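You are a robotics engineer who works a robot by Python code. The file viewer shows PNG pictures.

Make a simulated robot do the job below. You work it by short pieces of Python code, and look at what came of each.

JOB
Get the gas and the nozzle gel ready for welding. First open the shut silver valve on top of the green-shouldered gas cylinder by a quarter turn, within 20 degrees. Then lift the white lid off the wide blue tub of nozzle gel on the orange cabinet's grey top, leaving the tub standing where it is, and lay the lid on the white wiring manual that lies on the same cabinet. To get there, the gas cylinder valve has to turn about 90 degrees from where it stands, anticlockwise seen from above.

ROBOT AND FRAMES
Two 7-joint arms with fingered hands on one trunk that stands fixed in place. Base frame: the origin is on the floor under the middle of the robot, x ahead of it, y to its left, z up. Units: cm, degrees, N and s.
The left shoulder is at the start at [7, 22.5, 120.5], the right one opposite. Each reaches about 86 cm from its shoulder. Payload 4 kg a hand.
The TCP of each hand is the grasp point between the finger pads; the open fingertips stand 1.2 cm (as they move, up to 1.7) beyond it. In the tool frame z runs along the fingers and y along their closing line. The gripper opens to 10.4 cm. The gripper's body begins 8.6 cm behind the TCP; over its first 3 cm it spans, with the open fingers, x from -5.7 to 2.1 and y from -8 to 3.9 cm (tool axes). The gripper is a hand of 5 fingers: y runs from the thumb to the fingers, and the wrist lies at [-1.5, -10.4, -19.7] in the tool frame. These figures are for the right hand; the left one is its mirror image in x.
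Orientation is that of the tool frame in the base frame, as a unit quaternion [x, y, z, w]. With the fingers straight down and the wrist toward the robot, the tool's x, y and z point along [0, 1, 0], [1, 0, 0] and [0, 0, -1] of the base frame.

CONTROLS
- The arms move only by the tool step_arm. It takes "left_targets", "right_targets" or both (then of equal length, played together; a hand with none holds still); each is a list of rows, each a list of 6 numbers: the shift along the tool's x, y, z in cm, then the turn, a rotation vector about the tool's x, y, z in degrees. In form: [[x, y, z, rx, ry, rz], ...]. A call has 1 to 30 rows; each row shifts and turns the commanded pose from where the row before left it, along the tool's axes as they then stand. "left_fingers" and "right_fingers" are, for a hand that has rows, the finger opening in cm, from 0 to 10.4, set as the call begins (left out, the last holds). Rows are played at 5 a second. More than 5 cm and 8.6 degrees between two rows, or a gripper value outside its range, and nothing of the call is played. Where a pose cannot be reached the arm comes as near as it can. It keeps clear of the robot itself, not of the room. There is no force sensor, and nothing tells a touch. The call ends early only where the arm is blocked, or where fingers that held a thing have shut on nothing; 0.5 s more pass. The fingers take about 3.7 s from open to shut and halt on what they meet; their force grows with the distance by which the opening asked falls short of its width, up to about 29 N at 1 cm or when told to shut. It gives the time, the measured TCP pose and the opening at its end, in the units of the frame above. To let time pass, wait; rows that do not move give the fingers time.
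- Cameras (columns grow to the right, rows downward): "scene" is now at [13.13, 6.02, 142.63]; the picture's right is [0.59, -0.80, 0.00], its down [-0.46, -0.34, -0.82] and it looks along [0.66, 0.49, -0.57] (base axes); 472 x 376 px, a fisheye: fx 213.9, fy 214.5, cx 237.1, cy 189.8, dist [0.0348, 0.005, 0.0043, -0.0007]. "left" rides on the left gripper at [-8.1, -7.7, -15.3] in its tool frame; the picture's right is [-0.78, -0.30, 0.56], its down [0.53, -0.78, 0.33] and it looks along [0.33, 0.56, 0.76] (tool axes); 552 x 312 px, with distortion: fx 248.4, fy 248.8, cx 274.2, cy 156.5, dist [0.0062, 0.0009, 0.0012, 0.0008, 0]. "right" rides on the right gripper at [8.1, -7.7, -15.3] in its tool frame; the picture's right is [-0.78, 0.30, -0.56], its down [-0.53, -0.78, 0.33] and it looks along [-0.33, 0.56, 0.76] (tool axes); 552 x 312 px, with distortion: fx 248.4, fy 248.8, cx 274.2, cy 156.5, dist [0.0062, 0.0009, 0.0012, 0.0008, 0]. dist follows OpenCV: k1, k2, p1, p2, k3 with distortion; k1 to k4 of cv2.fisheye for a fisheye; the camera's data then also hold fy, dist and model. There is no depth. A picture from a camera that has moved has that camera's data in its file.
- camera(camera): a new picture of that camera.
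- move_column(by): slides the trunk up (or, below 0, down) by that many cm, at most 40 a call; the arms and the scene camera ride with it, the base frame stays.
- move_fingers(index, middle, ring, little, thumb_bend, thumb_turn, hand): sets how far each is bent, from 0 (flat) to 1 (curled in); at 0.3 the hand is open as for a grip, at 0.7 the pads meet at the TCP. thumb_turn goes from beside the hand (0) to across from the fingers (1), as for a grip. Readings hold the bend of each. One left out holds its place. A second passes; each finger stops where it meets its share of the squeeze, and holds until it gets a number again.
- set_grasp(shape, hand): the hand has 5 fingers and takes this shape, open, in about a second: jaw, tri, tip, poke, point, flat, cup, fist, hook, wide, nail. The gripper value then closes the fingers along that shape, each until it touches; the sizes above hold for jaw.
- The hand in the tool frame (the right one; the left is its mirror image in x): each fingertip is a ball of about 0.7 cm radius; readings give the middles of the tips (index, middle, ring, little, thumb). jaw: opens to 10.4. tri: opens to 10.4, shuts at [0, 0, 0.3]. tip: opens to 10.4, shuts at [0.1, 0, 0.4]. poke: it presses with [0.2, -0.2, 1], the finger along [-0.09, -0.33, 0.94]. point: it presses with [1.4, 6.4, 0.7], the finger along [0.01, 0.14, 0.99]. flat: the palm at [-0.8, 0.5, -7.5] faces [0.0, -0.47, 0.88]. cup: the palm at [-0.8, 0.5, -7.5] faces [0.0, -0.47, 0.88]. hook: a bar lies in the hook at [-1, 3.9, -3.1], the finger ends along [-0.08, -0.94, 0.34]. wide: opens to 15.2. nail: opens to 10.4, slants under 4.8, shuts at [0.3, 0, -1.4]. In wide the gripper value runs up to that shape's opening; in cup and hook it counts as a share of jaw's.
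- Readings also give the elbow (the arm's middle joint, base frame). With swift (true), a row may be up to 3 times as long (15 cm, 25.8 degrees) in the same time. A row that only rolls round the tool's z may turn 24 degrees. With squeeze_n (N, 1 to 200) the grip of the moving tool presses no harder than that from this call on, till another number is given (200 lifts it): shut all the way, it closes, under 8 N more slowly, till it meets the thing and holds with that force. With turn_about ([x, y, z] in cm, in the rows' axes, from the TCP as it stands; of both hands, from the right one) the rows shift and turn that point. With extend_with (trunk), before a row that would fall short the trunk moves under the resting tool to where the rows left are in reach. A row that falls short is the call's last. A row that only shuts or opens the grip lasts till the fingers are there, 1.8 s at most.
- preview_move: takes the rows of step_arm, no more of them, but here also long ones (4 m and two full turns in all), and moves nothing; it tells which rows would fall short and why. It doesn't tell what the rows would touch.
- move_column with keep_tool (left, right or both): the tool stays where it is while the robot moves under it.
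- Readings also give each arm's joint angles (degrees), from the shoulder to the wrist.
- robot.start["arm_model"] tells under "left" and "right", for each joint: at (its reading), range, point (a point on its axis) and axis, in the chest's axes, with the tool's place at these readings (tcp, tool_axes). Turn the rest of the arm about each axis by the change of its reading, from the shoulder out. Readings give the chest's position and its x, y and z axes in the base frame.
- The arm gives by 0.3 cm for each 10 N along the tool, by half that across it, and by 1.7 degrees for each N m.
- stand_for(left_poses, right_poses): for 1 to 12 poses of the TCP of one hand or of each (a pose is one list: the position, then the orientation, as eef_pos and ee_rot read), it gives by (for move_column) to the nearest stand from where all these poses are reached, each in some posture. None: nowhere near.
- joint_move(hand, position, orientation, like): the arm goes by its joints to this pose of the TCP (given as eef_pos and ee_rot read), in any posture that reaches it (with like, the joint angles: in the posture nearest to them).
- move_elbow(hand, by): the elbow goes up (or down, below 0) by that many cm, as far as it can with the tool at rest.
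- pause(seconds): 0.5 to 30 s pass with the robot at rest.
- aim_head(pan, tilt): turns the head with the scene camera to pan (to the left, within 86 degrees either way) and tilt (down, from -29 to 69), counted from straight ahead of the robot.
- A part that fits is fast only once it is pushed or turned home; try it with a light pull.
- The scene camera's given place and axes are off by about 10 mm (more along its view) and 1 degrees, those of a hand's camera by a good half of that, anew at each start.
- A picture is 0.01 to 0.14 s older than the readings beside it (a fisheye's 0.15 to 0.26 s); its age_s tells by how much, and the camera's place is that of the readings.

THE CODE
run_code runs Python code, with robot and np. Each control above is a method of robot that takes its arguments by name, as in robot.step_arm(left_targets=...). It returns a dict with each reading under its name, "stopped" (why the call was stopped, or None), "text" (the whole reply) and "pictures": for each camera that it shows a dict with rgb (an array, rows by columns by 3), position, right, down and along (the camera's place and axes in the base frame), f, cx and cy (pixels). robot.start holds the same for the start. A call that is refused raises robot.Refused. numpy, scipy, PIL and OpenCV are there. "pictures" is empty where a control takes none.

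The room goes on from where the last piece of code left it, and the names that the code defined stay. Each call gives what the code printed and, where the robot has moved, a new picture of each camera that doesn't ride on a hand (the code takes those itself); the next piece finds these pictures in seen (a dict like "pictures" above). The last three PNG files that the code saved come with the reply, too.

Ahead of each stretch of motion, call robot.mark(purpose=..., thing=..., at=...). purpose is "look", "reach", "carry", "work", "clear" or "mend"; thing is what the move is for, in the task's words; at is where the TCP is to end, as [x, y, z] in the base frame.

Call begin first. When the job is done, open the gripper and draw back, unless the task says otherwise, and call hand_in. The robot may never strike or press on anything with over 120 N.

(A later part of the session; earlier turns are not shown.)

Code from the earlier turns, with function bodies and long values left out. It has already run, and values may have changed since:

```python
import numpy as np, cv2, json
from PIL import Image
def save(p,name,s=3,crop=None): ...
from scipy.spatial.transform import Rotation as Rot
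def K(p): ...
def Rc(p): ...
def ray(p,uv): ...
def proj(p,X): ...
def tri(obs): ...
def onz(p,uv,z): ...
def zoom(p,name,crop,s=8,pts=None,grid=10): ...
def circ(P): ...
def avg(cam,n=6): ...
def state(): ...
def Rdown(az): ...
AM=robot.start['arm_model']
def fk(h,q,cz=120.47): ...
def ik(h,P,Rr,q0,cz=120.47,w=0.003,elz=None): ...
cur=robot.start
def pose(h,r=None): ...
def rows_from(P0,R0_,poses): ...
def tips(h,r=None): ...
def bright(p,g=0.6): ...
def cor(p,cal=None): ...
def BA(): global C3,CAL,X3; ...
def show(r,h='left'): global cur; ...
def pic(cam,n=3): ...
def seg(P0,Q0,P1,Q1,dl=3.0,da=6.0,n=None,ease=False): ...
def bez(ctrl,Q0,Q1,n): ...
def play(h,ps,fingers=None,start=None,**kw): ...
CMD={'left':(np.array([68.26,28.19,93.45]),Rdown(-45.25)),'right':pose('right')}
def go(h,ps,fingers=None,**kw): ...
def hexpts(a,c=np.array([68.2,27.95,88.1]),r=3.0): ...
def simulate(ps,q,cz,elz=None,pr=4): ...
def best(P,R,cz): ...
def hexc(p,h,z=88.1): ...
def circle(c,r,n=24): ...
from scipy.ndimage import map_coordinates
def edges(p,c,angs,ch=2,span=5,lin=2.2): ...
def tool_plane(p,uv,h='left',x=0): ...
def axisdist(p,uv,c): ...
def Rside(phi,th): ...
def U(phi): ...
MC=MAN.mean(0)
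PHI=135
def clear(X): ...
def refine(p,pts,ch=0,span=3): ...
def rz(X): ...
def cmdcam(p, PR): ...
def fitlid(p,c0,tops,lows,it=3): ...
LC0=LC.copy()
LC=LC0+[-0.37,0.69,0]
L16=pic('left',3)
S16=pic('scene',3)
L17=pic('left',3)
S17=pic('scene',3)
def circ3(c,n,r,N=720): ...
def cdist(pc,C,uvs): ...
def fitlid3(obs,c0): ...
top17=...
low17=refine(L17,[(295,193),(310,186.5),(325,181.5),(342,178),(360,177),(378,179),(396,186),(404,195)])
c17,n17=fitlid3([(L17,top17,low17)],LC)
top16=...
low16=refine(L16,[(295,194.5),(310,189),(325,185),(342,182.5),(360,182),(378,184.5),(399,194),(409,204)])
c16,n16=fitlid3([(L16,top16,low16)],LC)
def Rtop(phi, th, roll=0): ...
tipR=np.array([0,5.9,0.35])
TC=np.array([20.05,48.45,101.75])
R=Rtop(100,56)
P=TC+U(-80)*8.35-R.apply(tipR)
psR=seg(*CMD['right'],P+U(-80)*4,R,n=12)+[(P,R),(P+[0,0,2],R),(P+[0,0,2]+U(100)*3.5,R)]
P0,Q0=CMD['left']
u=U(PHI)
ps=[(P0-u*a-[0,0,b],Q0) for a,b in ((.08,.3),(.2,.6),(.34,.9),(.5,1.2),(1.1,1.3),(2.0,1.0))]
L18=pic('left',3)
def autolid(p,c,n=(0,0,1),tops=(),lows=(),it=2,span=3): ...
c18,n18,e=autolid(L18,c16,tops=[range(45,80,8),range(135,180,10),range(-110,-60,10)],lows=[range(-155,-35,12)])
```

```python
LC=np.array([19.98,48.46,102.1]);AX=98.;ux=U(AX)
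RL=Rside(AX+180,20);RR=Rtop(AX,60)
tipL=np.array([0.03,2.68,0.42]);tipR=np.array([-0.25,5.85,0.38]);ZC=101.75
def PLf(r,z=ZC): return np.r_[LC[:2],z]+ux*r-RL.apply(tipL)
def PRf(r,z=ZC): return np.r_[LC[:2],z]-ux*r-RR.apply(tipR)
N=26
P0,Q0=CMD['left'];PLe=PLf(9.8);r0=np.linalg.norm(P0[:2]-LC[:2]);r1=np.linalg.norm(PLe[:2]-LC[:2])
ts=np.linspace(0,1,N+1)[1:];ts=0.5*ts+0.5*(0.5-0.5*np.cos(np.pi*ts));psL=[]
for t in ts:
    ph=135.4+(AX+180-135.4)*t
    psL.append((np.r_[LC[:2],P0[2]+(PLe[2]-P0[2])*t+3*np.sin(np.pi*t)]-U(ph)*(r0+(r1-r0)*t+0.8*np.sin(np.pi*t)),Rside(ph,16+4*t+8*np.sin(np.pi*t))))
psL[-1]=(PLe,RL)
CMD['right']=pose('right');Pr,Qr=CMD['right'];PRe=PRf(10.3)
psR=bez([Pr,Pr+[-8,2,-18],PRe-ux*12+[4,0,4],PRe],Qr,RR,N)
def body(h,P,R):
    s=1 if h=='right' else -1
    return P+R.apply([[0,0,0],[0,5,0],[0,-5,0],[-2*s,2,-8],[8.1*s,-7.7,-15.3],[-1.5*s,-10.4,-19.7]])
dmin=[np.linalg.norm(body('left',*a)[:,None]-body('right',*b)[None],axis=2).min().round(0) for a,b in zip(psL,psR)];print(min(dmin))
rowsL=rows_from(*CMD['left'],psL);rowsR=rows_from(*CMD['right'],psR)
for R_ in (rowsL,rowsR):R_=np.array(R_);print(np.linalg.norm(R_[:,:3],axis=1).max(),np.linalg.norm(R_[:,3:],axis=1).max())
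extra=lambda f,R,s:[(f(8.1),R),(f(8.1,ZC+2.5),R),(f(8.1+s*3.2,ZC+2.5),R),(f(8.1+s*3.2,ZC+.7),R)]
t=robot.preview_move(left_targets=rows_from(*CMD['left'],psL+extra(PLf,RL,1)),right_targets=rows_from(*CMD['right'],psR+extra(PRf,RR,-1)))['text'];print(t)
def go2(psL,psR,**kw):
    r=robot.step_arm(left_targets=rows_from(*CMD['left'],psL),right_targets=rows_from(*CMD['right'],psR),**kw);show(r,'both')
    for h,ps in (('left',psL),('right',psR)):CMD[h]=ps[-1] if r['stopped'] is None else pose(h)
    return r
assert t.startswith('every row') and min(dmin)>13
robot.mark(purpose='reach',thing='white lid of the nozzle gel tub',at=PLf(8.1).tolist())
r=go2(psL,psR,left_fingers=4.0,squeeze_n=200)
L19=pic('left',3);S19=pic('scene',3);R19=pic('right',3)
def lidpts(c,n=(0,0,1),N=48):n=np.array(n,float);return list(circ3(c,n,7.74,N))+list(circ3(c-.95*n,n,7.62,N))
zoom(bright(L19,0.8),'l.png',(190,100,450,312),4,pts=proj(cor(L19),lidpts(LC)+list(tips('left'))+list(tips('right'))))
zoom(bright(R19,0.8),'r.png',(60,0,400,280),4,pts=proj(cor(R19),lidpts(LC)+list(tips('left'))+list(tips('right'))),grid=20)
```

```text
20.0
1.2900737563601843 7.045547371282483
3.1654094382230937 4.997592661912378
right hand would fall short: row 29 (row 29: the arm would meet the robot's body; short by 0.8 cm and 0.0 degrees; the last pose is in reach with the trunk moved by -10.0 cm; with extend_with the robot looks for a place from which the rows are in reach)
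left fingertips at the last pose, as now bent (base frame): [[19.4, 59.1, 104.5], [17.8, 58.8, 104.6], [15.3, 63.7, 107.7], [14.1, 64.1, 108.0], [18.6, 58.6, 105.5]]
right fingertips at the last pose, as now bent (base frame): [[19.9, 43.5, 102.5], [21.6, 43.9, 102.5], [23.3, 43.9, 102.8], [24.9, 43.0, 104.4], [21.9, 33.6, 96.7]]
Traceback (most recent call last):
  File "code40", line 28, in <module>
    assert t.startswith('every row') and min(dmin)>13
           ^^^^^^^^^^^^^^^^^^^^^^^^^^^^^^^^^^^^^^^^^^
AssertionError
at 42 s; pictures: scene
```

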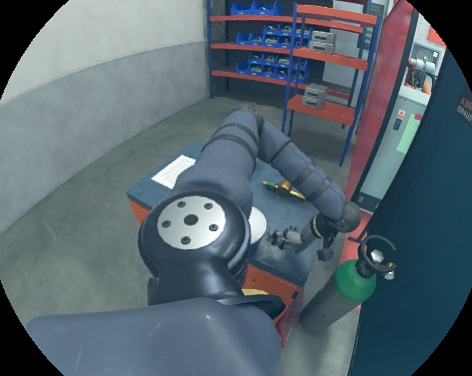

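```python
for AXt in (98,101,104):
  for th in (50,55,60):
    uxt=U(AXt);RRt=Rtop(AXt,th);f=lambda r,z=ZC:np.r_[LC[:2],z]-uxt*r-RRt.apply(tipR)
    e=f(10.3);ps=bez([Pr,Pr+[-8,2,-18],e-uxt*12+[4,0,4],e],Qr,RRt,22)+[(f(8.1),RRt),(f(8.1,ZC+2.5),RRt),(f(6.3,ZC+2.5),RRt),(f(5,ZC+2.5),RRt),(f(4.3,ZC+2.5),RRt),(f(4.3,ZC+.7),RRt),(f(7,ZC+.7),RRt)]
    print(AXt,th,robot.preview_move(right_targets=rows_from(*CMD['right'],ps))['text'].split('\n')[0][:170])
```

```text
98 50 right hand would fall short: row 27, 28 (row 27: the arm would meet the robot's body; short by 0.7 cm and 0.0 degrees; another posture of the arm reaches the last pose; w
98 55 right hand would fall short: row 27, 28 (row 27: the arm would meet the robot's body; short by 0.7 cm and 0.0 degrees; another posture of the arm reaches the last pose; w
98 60 right hand would fall short: row 26, 27, 28 (row 26: the arm would meet the robot's body; short by 0.5 cm and 0.0 degrees; another posture of the arm reaches the last pos
101 50 right hand would fall short: row 27, 28 (row 27: the arm would meet the robot's body; short by 0.5 cm and 0.0 degrees; another posture of the arm reaches the last pose; w
101 55 right hand would fall short: row 27, 28 (row 27: the arm would meet the robot's body; short by 0.6 cm and 0.0 degrees; another posture of the arm reaches the last pose; w
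101 60 right hand would fall short: row 26, 27, 28 (row 26: the arm would meet the robot's body; short by 0.3 cm and 0.0 degrees; another posture of the arm reaches the last pos
104 50 right hand would fall short: row 27, 28 (row 27: the arm would meet the robot's body; short by 0.7 cm and 0.0 degrees; another posture of the arm reaches the last pose; w
104 55 right hand would fall short: row 26, 27, 28 (row 26: the arm would meet the robot's body; short by 0.4 cm and 0.0 degrees; another posture of the arm reaches the last pos
104 60 right hand would fall short: row 26, 27, 28 (row 26: the arm would meet the robot's body; short by 0.8 cm and 0.0 degrees; another posture of the arm reaches the last pos
at 42 s; pictures: scene
```

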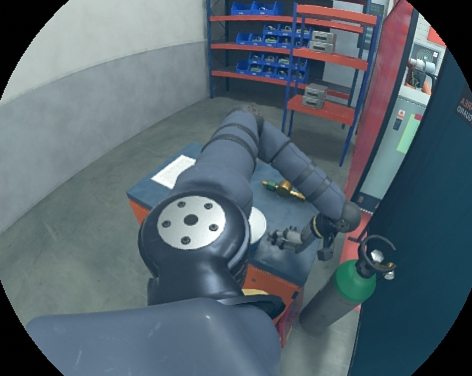

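```python
AX=101.;ux=U(AX);RL=Rside(AX+180,20);RR=Rtop(AX,54)
PLe=PLf(9.8);r1=np.linalg.norm(PLe[:2]-LC[:2]);psL=[]
for t in ts:
    ph=135.4+(AX+180-135.4)*t
    psL.append((np.r_[LC[:2],P0[2]+(PLe[2]-P0[2])*t+3*np.sin(np.pi*t)]-U(ph)*(r0+(r1-r0)*t+0.8*np.sin(np.pi*t)),Rside(ph,16+4*t+8*np.sin(np.pi*t))))
psL[-1]=(PLe,RL);PRe=PRf(10.3)
psR=bez([Pr,Pr+[-8,2,-18],PRe-ux*12+[4,0,4],PRe],Qr,RR,N)
dmin=[np.linalg.norm(body('left',*a)[:,None]-body('right',*b)[None],axis=2).min().round(0) for a,b in zip(psL,psR)]
t=robot.preview_move(left_targets=rows_from(*CMD['left'],psL),right_targets=rows_from(*CMD['right'],psR))['text'];print(t,min(dmin))
assert t.startswith('every row') and min(dmin)>13
robot.mark(purpose='reach',thing='white lid of the nozzle gel tub',at=PLf(8.1).tolist())
r=go2(psL,psR,left_fingers=4.0,squeeze_n=200)
L19=pic('left',3);S19=pic('scene',3);R19=pic('right',3)
def lidpts(c,n=(0,0,1),N=48):n=np.array(n,float);return list(circ3(c,n,7.74,N))+list(circ3(c-.95*n,n,7.62,N))
zoom(bright(L19,0.8),'l.png',(190,100,450,312),4,pts=proj(cor(L19),lidpts(LC)+list(tips('left'))+list(tips('right'))))
zoom(bright(R19,0.8),'r.png',(60,0,400,280),4,pts=proj(cor(R19),lidpts(LC)+list(tips('left'))+list(tips('right'))),grid=20)
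```

```text
every row is in reach
left fingertips at the last pose, as now bent (base frame): [[19.1, 57.5, 103.8], [17.5, 57.2, 103.9], [14.8, 62.0, 107.0], [13.5, 62.3, 107.3], [18.3, 57.1, 104.8]]
right fingertips at the last pose, as now bent (base frame): [[21.2, 38.2, 101.8], [22.8, 38.7, 101.8], [24.5, 38.8, 102.1], [26.2, 37.8, 103.5], [23.6, 29.0, 95.0]] 20.0
t 47.4 stopped None
left [ 18.15  57.69 104.32] y [-0.07  0.34 -0.94] z [ 0.18 -0.92 -0.34] az 101.0 w 3.87 q [94.6, 120.2, -111.9, 81.0, 119.4, -88.8, 57.4] el [-7.88, 52.02, 130.64] cz 132.41
  bend [0.54, 0.55, 0.95, 0.96, 0.55, 1.0] tips [[-0.9, 2.73, 0.47], [0.85, 2.63, 0.39], [2.52, -0.68, -5.45], [3.64, -0.82, -6.11], [-0.07, -2.82, 0.28]]
right [22.66 33.61 98.57] y [-0.15  0.79  0.59] z [-0.11  0.58 -0.81] az 101.0 w 10.37 q [57.7, -8.6, -106.1, 88.6, -149.3, 7.8, -152.0] el [34.1, -15.73, 114.75] cz 132.41
  bend [0.3, 0.3, 0.3, 0.3, 0.3, 0.97] tips [[0.57, 5.76, 0.35], [-1.06, 5.84, 0.42], [-2.8, 5.91, 0.06], [-4.3, 5.74, -1.86], [0.03, -5.86, 0.2]]
at 47 s; pictures: scene, l.png, r.png
```

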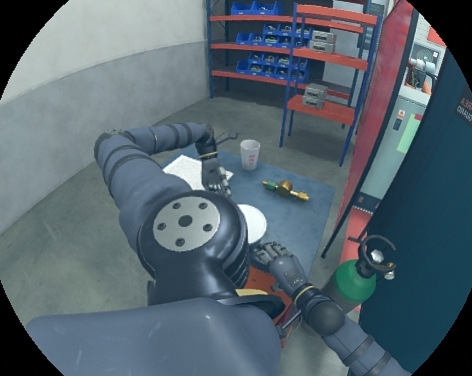

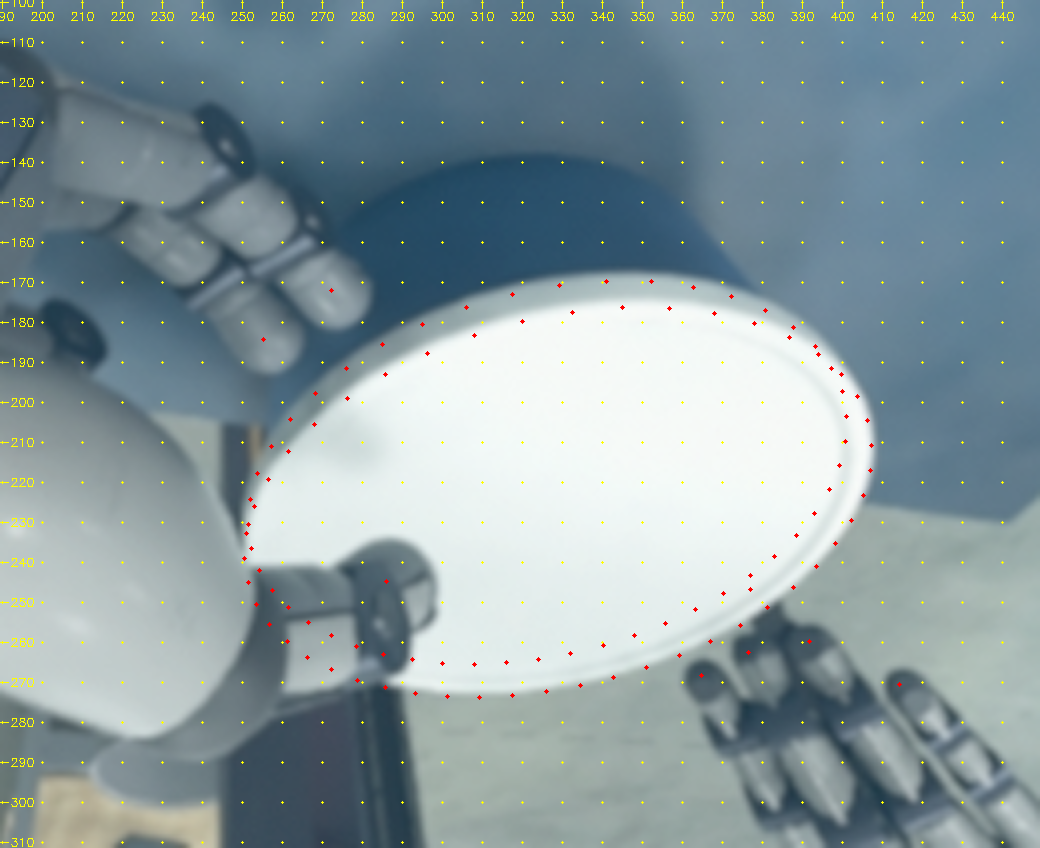

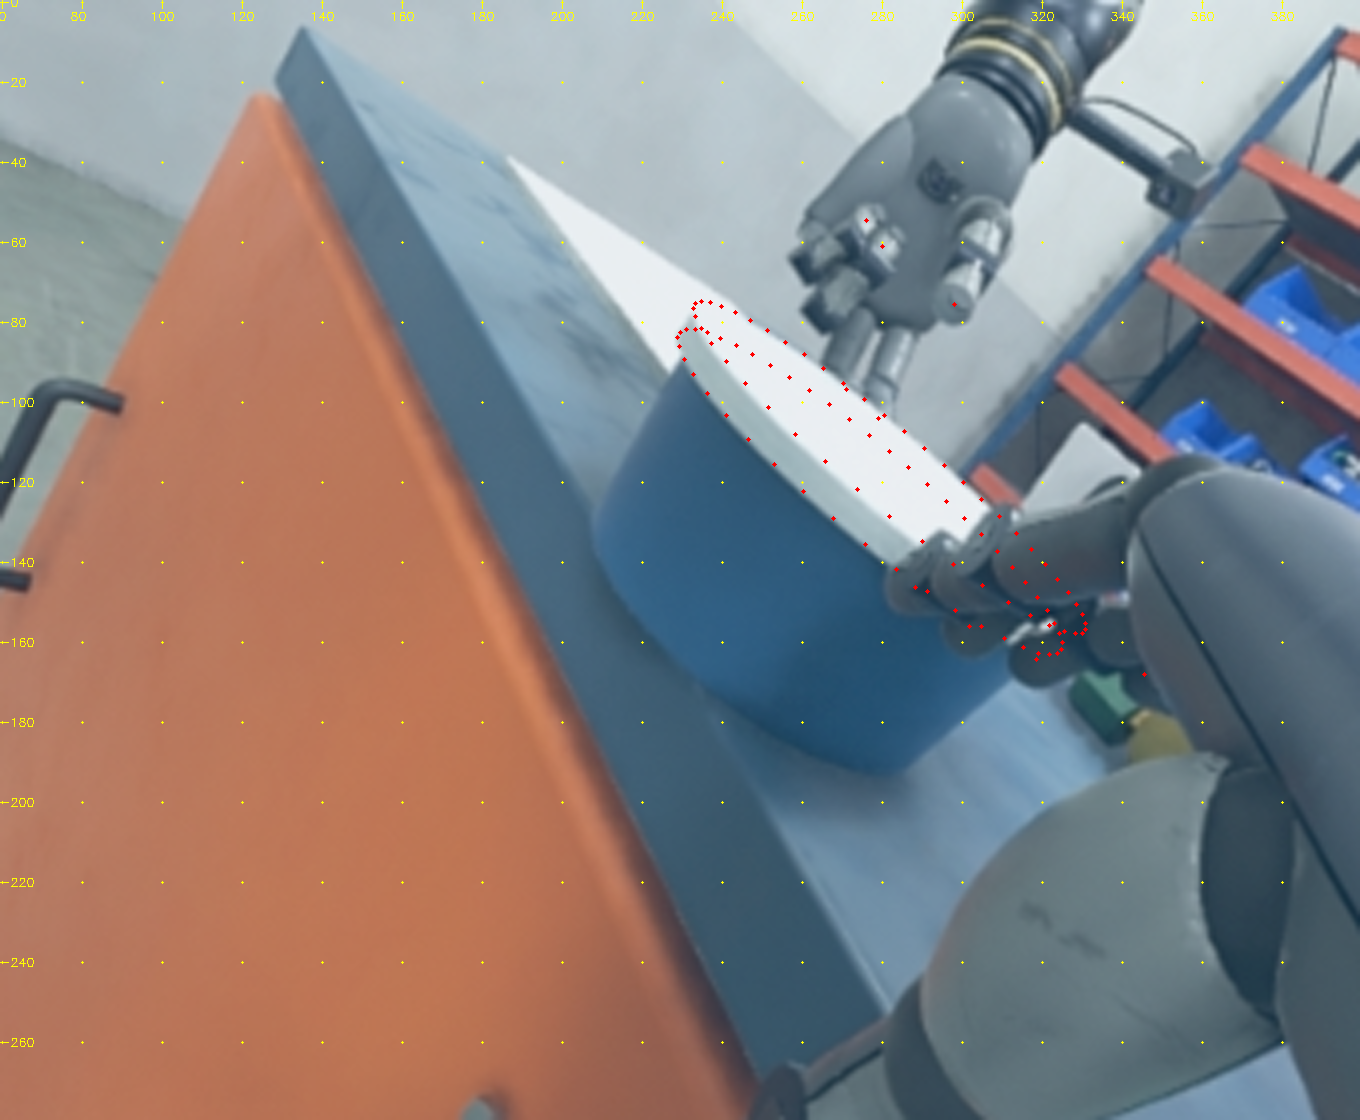

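```python
def upright(p,X,name,fov=45,W=1100,H=700,pts=None,g=0.8):
    pc=cor(p);a=np.array(X,float)-pc['position'];a/=np.linalg.norm(a);r=np.cross(a,[0,0,1]);r/=np.linalg.norm(r);d=np.cross(a,r);f=W/2/np.tan(np.radians(fov/2))
    uu,vv=np.meshgrid(np.linspace(0,W-1,56),np.linspace(0,H-1,36));D=a+((uu-W/2)/f)[...,None]*r+((vv-H/2)/f)[...,None]*d
    m=proj(pc,pc['position']+D.reshape(-1,3)*20).reshape(36,56,2)
    yy,xx=np.meshgrid(np.linspace(0,35,H),np.linspace(0,55,W),indexing='ij')
    mx,my=[map_coordinates(m[...,k],[yy,xx],order=1).astype(np.float32) for k in (0,1)]
    im=cv2.remap(bright(p,g)['rgb'],mx,my,cv2.INTER_CUBIC)
    if pts is not None:
        for Q in pts:
            v=np.array(Q)-pc['position']
            if v@a>1:cv2.circle(im,(int(W/2+f*(v@r)/(v@a)),int(H/2+f*(v@d)/(v@a))),2,(255,0,0),-1)
    Image.fromarray(im).save(name)
upright(R19,LC-[0,0,2],'r.png',fov=42)
cL,nL,e=autolid(L19,LC,tops=[range(-50,10,10),range(-135,-100,10),range(25,100,12)],lows=[range(0,100,12)])
cR,nR,e2=autolid(R19,LC,tops=[range(-160,-90,10),range(50,75,8),range(115,140,8)],lows=[range(-160,-90,10)])
print(fk('left',np.array(cur['left_joint angles']),132.45)[0],CMD['left'][0],fk('right',np.array(cur['right_joint angles']),132.45)[0],CMD['right'][0])
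for h,p in (('left',L19),('right',R19)):
    P,R=pose(h);print(R.inv().apply(p['position']-P));d=tips(h)-LC;print(np.c_[d@ux,d@U(AX-90),d[:,2]])
upright(R19,LC-[0,0,2],'r2.png',fov=42,pts=lidpts(LC)+list(tips('right'))+list(tips('left')))
```

```text
centre [ 20.05  48.64 102.08] tilt 0.2 toward 169.0 rms 0.71
centre [ 20.05  48.64 102.09] tilt 0.2 toward 177.0 rms 0.7
centre [ 19.77  49.61 101.91] tilt 1.0 toward -144.0 rms 0.56
centre [ 19.75  49.78 101.89] tilt 1.0 toward -142.0 rms 0.72
[ 18.22  57.68 104.37] [ 18.24  57.57 104.41] [22.72 33.65 98.66] [22.65 33.44 98.62]
[ -8.2   -7.75 -15.09]
[[ 9.9   0.87 -0.51]
 [ 9.94 -0.88 -0.39]
 [14.29 -2.58  4.72]
 [14.86 -3.71  5.07]
 [ 8.18  0.04  4.78]]
[  8.02  -7.71 -15.28]
[[-10.23  -0.77  -0.41]
 [-10.13   0.86  -0.42]
 [-10.28   2.6   -0.09]
 [-11.56   4.09   1.37]
 [-19.7   -0.23  -7.15]]
at 47 s; pictures: r.png, r2.png
```

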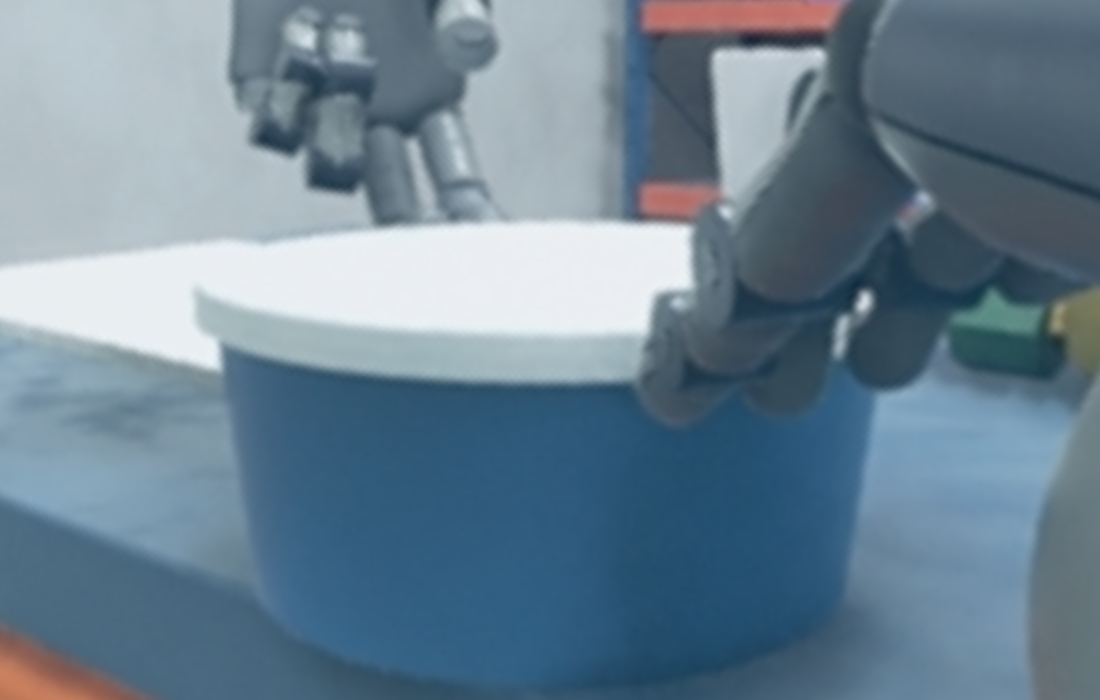

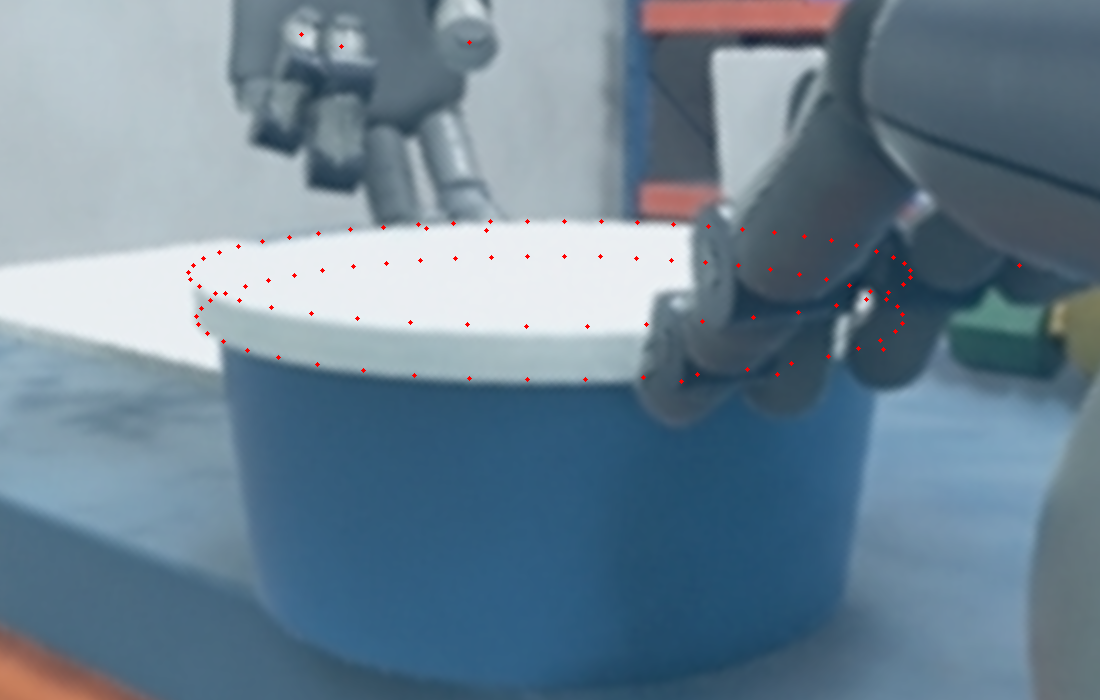

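```python
ZC=101.68
r=go2(seg(*CMD['left'],PLf(8.0,ZC),RL,n=4,ease=True),seg(*CMD['right'],PRf(8.02,ZC),RR,n=4,ease=True))
def look3(n=3):
    return pic('left',n),pic('scene',n),pic('right',n)
def rel():
    for h in ('left','right'):d=tips(h)[[0,1,2,4]]-LC;print(h,np.c_[d@ux,d@U(AX-90),d[:,2]].round(2).tolist())
L20,S20,R20=look3();rel()
zoom(bright(L20,0.8),'l.png',(190,100,450,312),4,pts=proj(cor(L20),lidpts(LC)+list(tips('left'))+list(tips('right'))))
upright(R20,LC-[0,0,2],'r.png',fov=46)
```

```text
t 48.7 stopped None
left [ 18.46  56.28 104.32] y [-0.07  0.34 -0.94] z [ 0.18 -0.92 -0.35] az 101.0 w 3.97 q [94.8, 121.9, -111.3, 85.5, 117.9, -87.7, 60.3] el [-8.71, 51.72, 130.24] cz 132.34
  bend [0.54, 0.55, 0.95, 0.96, 0.55, 1.0] tips [[-0.9, 2.73, 0.47], [0.9, 2.83, 0.33], [2.52, -0.68, -5.45], [3.64, -0.82, -6.11], [-0.07, -2.82, 0.28]]
right [22.22 35.63 98.66] y [-0.15  0.79  0.6 ] z [-0.11  0.59 -0.8 ] az 100.9 w 10.1 q [57.0, -11.9, -106.1, 84.9, -149.1, 7.0, -151.9] el [33.44, -13.78, 114.32] cz 132.34
  bend [0.32, 0.32, 0.3, 0.3, 0.3, 0.97] tips [[0.56, 5.6, 0.28], [-1.07, 5.73, 0.46], [-2.8, 5.91, 0.06], [-4.3, 5.74, -1.86], [0.03, -5.86, 0.2]]
left [[8.48, 0.9, -0.5], [8.65, -0.9, -0.55], [12.83, -2.53, 4.77], [6.71, 0.07, 4.76]]
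right [[-8.37, -0.8, -0.3], [-8.17, 0.83, -0.37], [-8.27, 2.56, 0.06], [-17.59, -0.29, -7.12]]
at 49 s; pictures: scene, l.png, r.png
```

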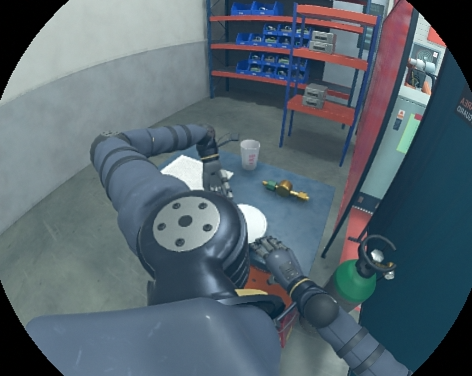

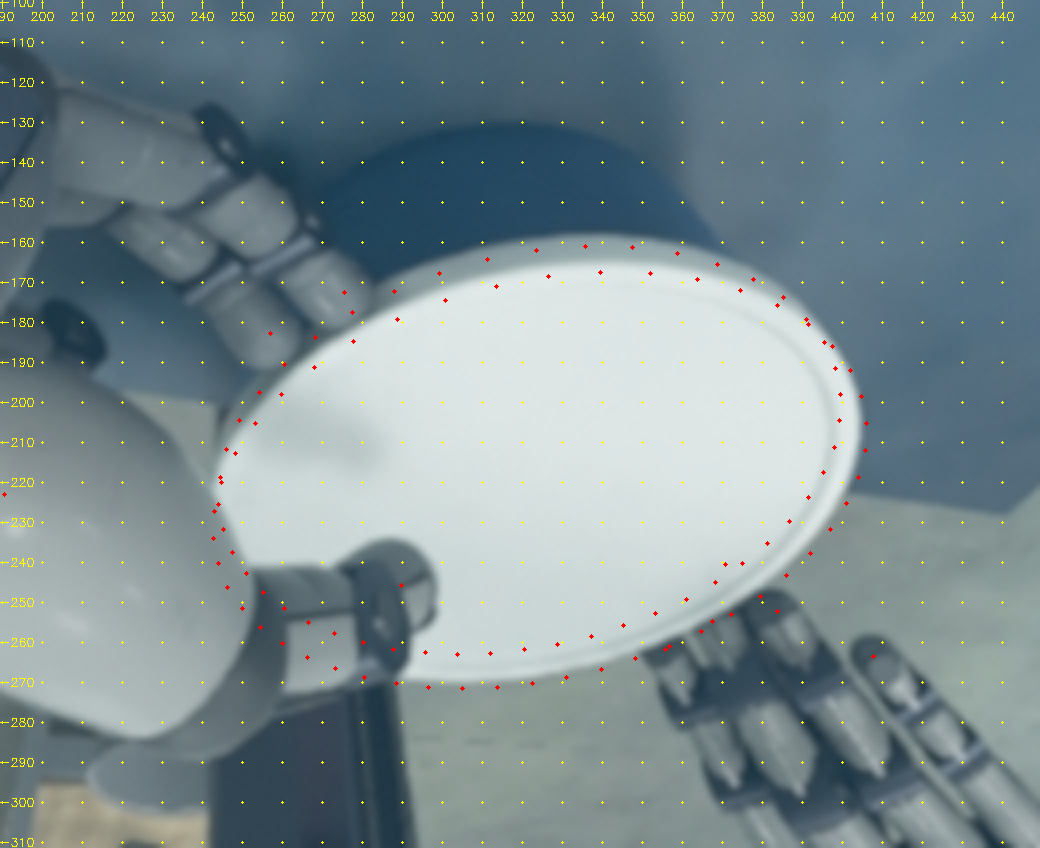

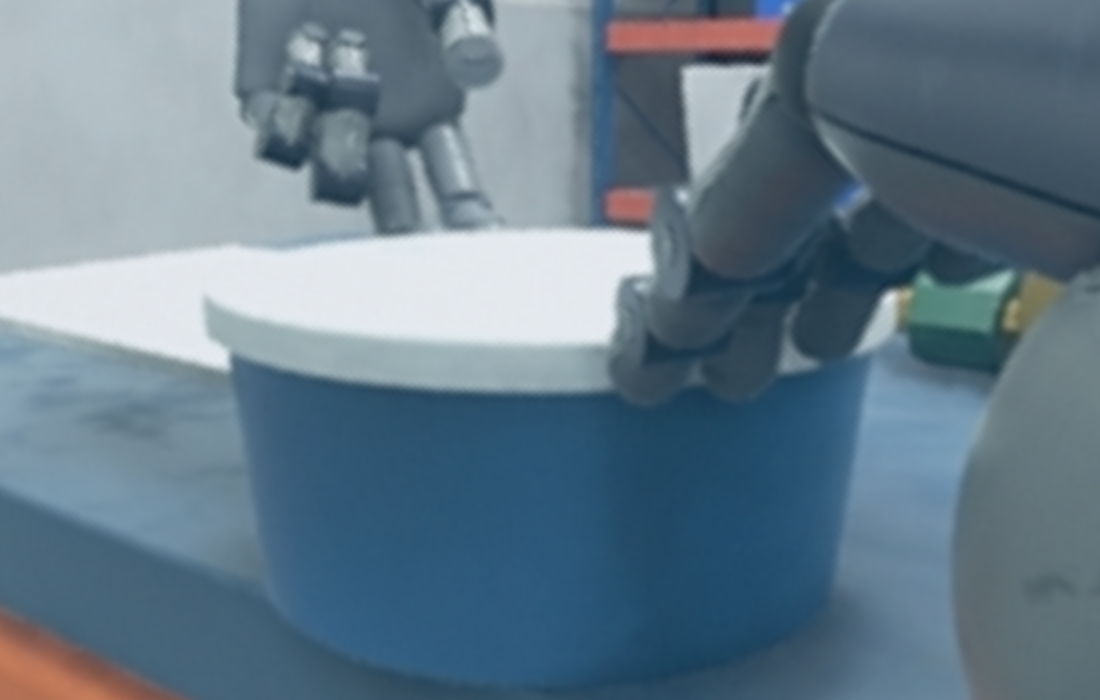

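```python
robot.mark(purpose='carry',thing='white lid of the nozzle gel tub',at=PLf(7.95,ZC+1.8).tolist())
r=go2(seg(*CMD['left'],PLf(7.95,ZC+1.8),RL,n=5,ease=True),seg(*CMD['right'],PRf(7.97,ZC+1.8),RR,n=5,ease=True))
L21,S21,R21=look3();rel()
zoom(bright(L21,0.8),'l.png',(190,100,450,312),4)
upright(R21,LC-[0,0,2],'r.png',fov=50)
```

```text
t 50.2 stopped None
left [ 18.41  56.28 105.94] y [-0.07  0.35 -0.93] z [ 0.18 -0.92 -0.36] az 101.4 w 4.03 q [93.6, 122.8, -107.8, 86.8, 117.7, -89.6, 61.8] el [-9.27, 51.32, 130.84] cz 132.52
  bend [0.54, 0.55, 0.95, 0.96, 0.55, 1.0] tips [[-0.9, 2.73, 0.47], [0.85, 2.68, 0.28], [2.52, -0.68, -5.45], [3.64, -0.82, -6.11], [-0.07, -2.82, 0.28]]
right [ 22.46  35.61 100.07] y [-0.15  0.79  0.59] z [-0.11  0.58 -0.81] az 100.6 w 10.21 q [57.6, -11.6, -104.1, 86.8, -143.1, 9.9, -157.5] el [33.61, -13.86, 114.64] cz 132.52
  bend [0.31, 0.31, 0.3, 0.3, 0.3, 0.97] tips [[0.64, 5.76, 0.31], [-1.07, 5.83, 0.36], [-2.8, 5.91, 0.06], [-4.3, 5.74, -1.86], [0.03, -5.86, 0.2]]
left [[8.52, 0.85, 1.12], [8.67, -0.9, 1.24], [12.81, -2.59, 6.43], [6.71, 0.03, 6.37]]
right [[-8.26, -0.62, 1.13], [-8.18, 1.09, 1.13], [-8.3, 2.82, 1.41], [-17.69, -0.08, -5.66]]
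at 51 s; pictures: scene, l.png, r.png
```

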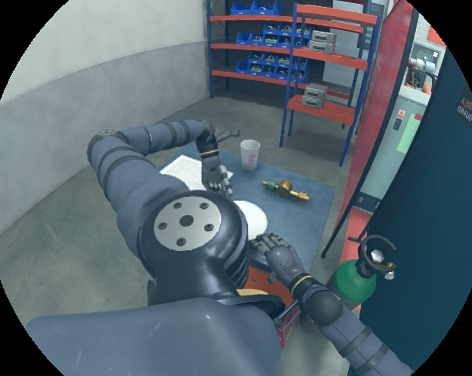

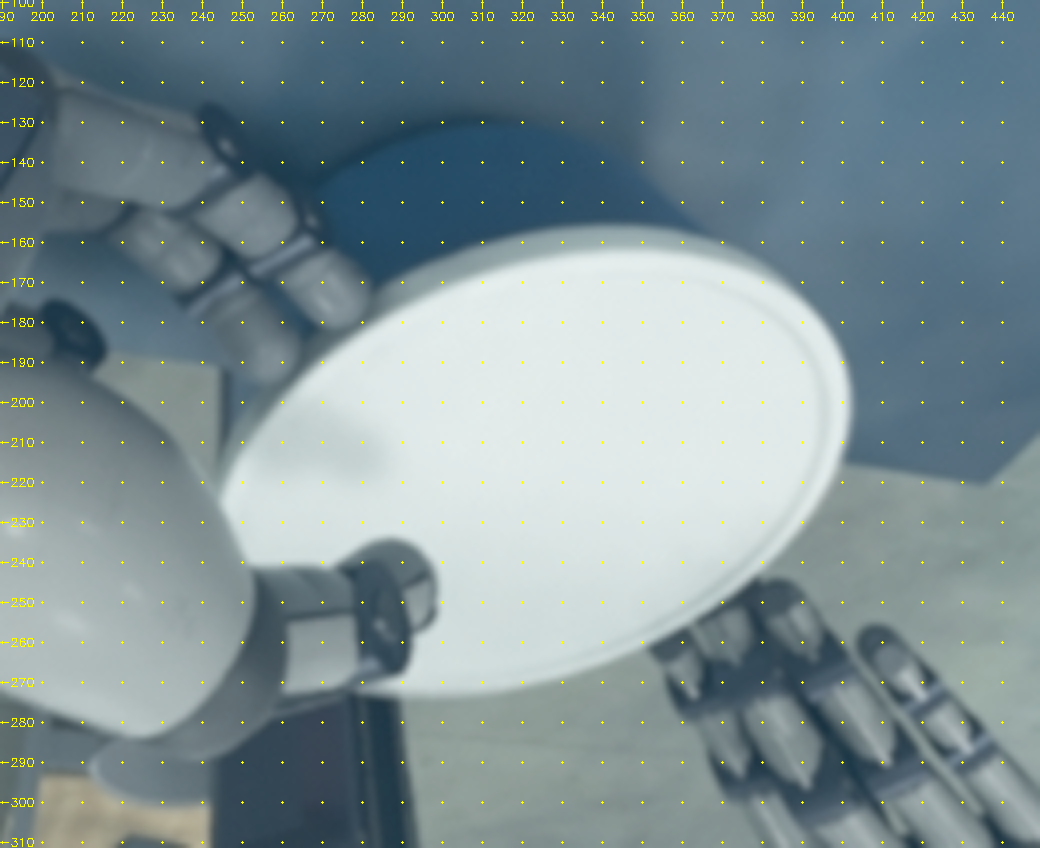

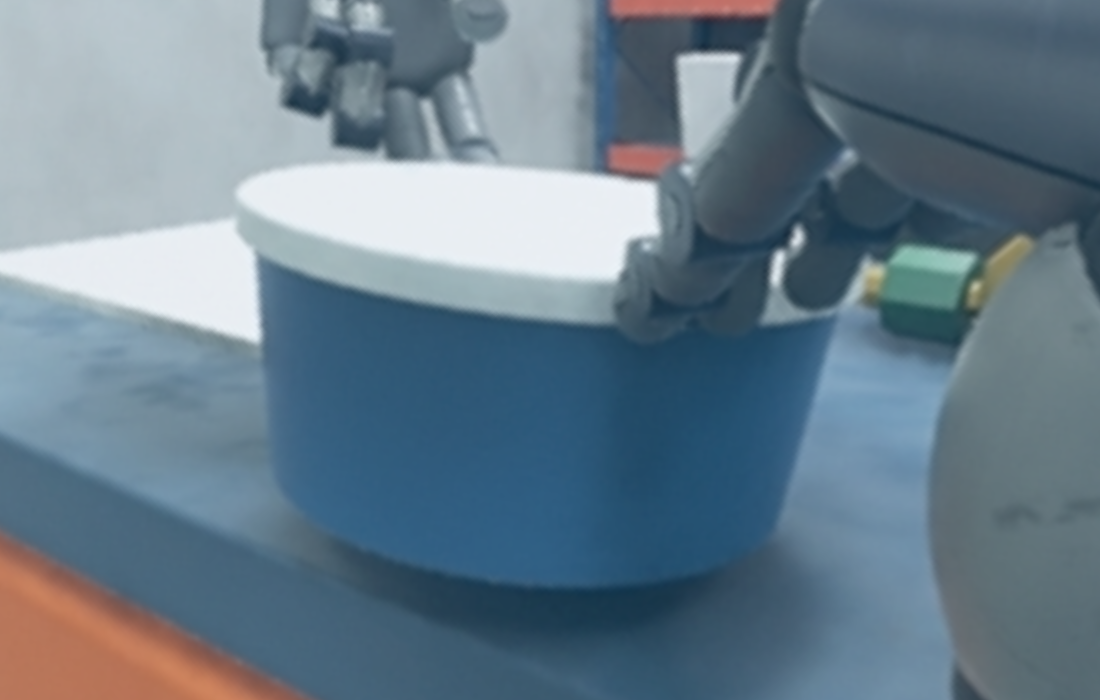

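```python
cmd21=dict(CMD)
robot.mark(purpose='mend',thing='blue tub of nozzle gel',at=PLf(7.95,ZC).tolist())
r=go2(seg(*CMD['left'],PLf(7.95,ZC),RL,n=5,ease=True),seg(*CMD['right'],PRf(7.97,ZC),RR,n=5,ease=True))
L22,S22,R22=look3();rel()
upright(R22,LC-[0,0,2],'r.png',fov=50)
B=np.array([ux,U(AX-90),[0,0,1]])
def defl(p,h,cmd):
    r=p['r'];P,R=pose(h,r);f=fk(h,np.array(r[h+'_joint angles']),132.45)
    s=1 if h=='right' else -1
    Pc=p['position']-R.apply([8.1*s,-7.72,-15.27])
    print(h,'read',B@(P-cmd[0]),'fk',B@(f[0]-cmd[0]),'cam',B@(Pc-cmd[0]),'rot',B@(R*cmd[1].inv()).as_rotvec(degrees=True))
for p,c in ((L19,PLf(9.8,101.75)),(L20,PLf(8.0,ZC)),(L21,PLf(7.95,ZC+1.8)),(L22,PLf(7.95,ZC))):defl(p,'left',(c,RL))
for p,c in ((R19,PRf(10.3,101.75)),(R20,PRf(8.02,ZC)),(R21,PRf(7.97,ZC+1.8)),(R22,PRf(7.97,ZC))):defl(p,'right',(c,RR))
def strip(ps,crop,name,s=6):
    ims=[]
    for p in ps:
        zoom(bright(p,0.7),'tmp.png',crop,s);ims.append(np.array(Image.open('tmp.png')))
    import os;os.remove('tmp.png');Image.fromarray(np.hstack(ims)).save(name)
strip([R19,R20,R21,R22],(272,118,335,178),'r2.png');strip([L19,L20,L21,L22],(230,140,293,200),'l2.png')
```

```text
t 52.0 stopped None
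left [ 18.39  56.41 104.21] y [-0.07  0.35 -0.93] z [ 0.18 -0.91 -0.36] az 101.4 w 3.94 q [94.3, 121.7, -111.3, 85.3, 117.9, -87.2, 60.1] el [-8.24, 51.45, 130.74] cz 132.42
  bend [0.54, 0.55, 0.95, 0.96, 0.55, 1.0] tips [[-0.9, 2.73, 0.47], [0.9, 2.72, 0.27], [2.52, -0.68, -5.45], [3.64, -0.82, -6.11], [-0.07, -2.82, 0.28]]
right [22.47 35.56 98.43] y [-0.15  0.79  0.6 ] z [-0.11  0.59 -0.8 ] az 100.6 w 10.39 q [55.6, -11.5, -105.1, 84.6, -144.2, 7.6, -158.3] el [32.94, -13.98, 113.75] cz 132.42
  bend [0.29, 0.29, 0.3, 0.3, 0.3, 0.97] tips [[0.63, 6.01, 0.2], [-1.22, 6.11, 0.28], [-2.8, 5.91, 0.06], [-4.3, 5.74, -1.86], [0.03, -5.86, 0.2]]
left [[8.66, 0.85, -0.61], [8.83, -0.95, -0.52], [12.94, -2.58, 4.71], [6.83, 0.03, 4.64]]
right [[-8.2, -0.61, -0.23], [-8.09, 1.24, -0.23], [-8.4, 2.82, -0.17], [-17.71, -0.08, -7.35]]
left read [ 0.13 -0.07 -0.09] fk [ 0.11  0.01 -0.04] cam [-0.04  0.04 -0.12] rot [-0.09 -0.04  0.27]
left read [ 0.49 -0.03 -0.02] fk [ 0.47 -0.06  0.05] cam [ 0.44 -0.13 -0.16] rot [-0.02  0.54  0.05]
left read [ 0.55 -0.08 -0.2 ] fk [ 0.56 -0.15 -0.12] cam [ 0.69 -0.22 -0.43] rot [0.07 0.97 0.24]
left read [ 0.68 -0.07 -0.13] fk [ 0.71 -0.05 -0.1 ] cam [ 0.69 -0.08 -0.11] rot [0.05 1.12 0.23]
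right read [ 0.17  0.05 -0.05] fk [0.19 0.11 0.04] cam [ 0.17  0.12 -0.04] rot [-0.08  0.17 -0.04]
right read [-0.05  0.    0.11] fk [-0.05  0.07  0.23] cam [-0.08  0.02  0.08] rot [-0.    0.91 -0.11]
right read [-0.16  0.23 -0.28] fk [-0.15  0.23 -0.18] cam [-0.24  0.25 -0.28] rot [ 0.13  0.3  -0.33]
right read [-0.21  0.23 -0.12] fk [-0.17  0.24 -0.06] cam [-0.27  0.37 -0.2 ] rot [-0.11  0.86 -0.52]
at 52 s; pictures: scene, r.png, r2.png, l2.png
```

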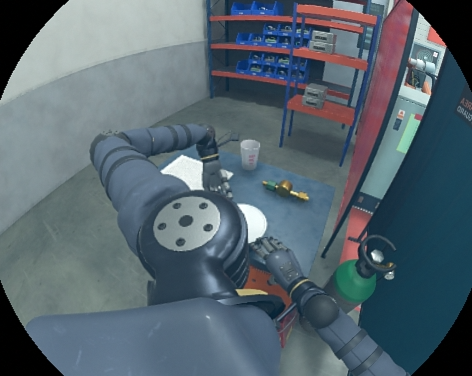

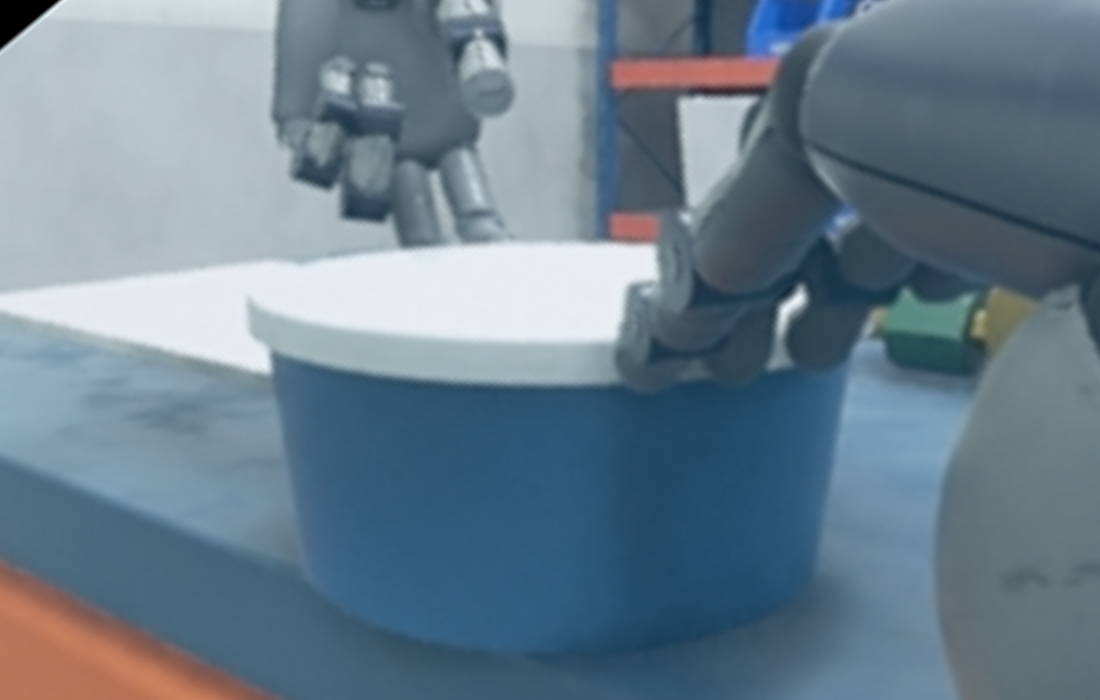

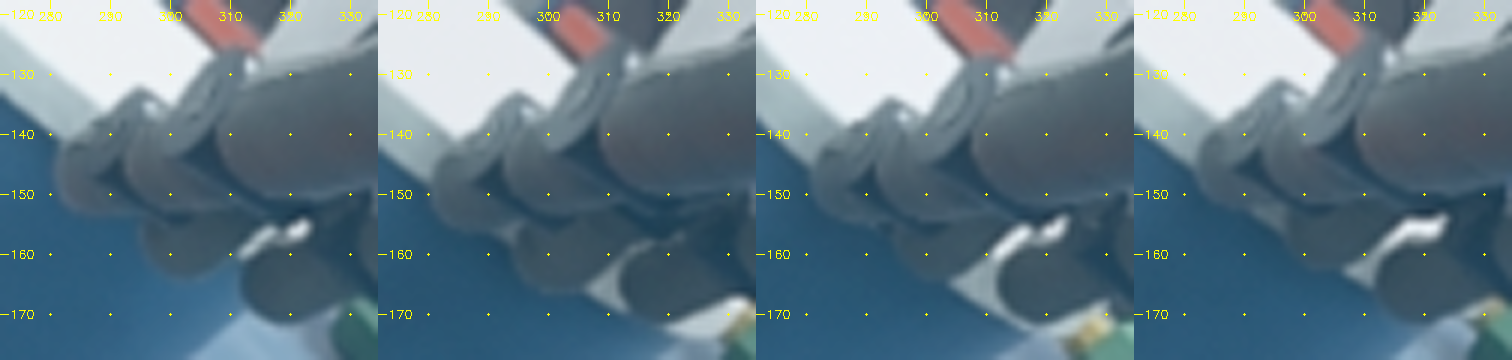

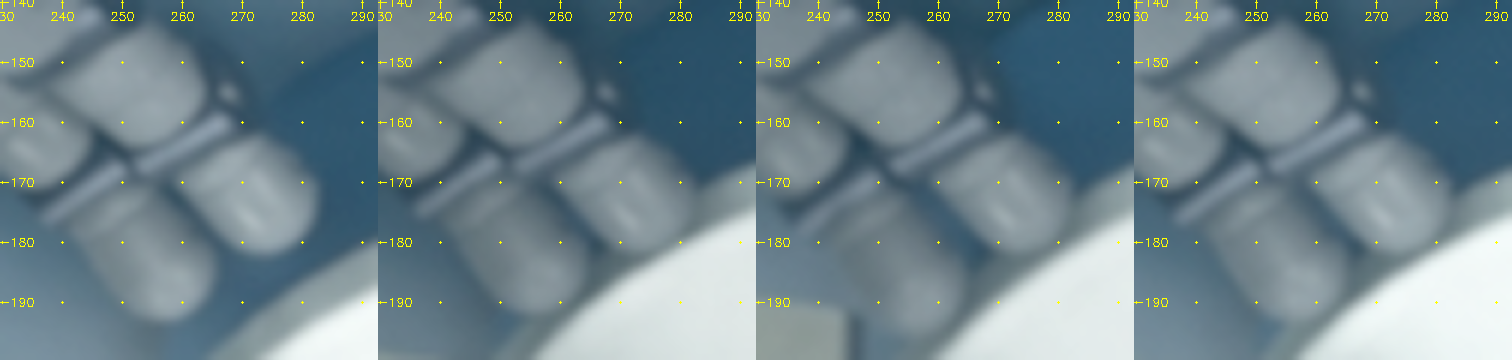

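```python
c22,n22,e=autolid(L22,LC+[.3,.3,0],tops=[range(-50,10,10),range(-135,-100,10),range(25,85,12)],lows=[range(10,85,12)],span=4)
print('centre in grip axes',B@(c22-LC),'from start',c22-LC0)
for h in ('left','right'):
    d=tips(h)[:3]-c22;print(h,np.linalg.norm(d[:,:2],axis=1),np.degrees(np.arctan2(d[:,1],d[:,0])),d[:,2])
zoom(bright(L22,0.8),'l.png',(190,100,450,312),4,pts=e)
RL2=Rside(AX+180+14,8);tipM=np.array([0.92,3.7,0.42])
def PM(r,z=99.5,R=None): return np.r_[c22[:2],z]+ux*r-(R or RL2).apply(tipM)
print(PM(7.0),robot.preview_move(left_targets=rows_from(*CMD['left'],[(PM(9),RL2),(PM(6.7),RL2)]))['text'])
print(ik('left',PM(7.5),RL2,np.array(cur['left_joint angles']),132.45)[0])
```

```text
centre [ 20.03  48.89 102.13] tilt 0.2 toward -136.0 rms 0.34
centre [ 20.03  48.86 102.1 ] tilt 0.2 toward -173.0 rms 0.58
centre in grip axes [ 0.38  0.12 -0.  ] from start [-0.63  1.27  0.02]
left [ 8.3   8.52 12.84] [ 95.96 108.23 113.16] [-0.6  -0.52  4.71]
right [8.62 8.55 9.19] [-83.87 -71.48 -61.93] [-0.22 -0.22 -0.17]
[ 19.57  56.03 103.22] every row is in reach
left fingertips at the last pose, as now bent (base frame): [[20.4, 56.1, 100.5], [18.8, 55.4, 100.5], [15.1, 59.5, 104.6], [13.8, 59.7, 104.8], [19.9, 55.1, 105.9]]
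[ 102.71  123.4  -121.26   77.63  129.56  -87.     62.15]
at 52 s; pictures: scene, l.png
```

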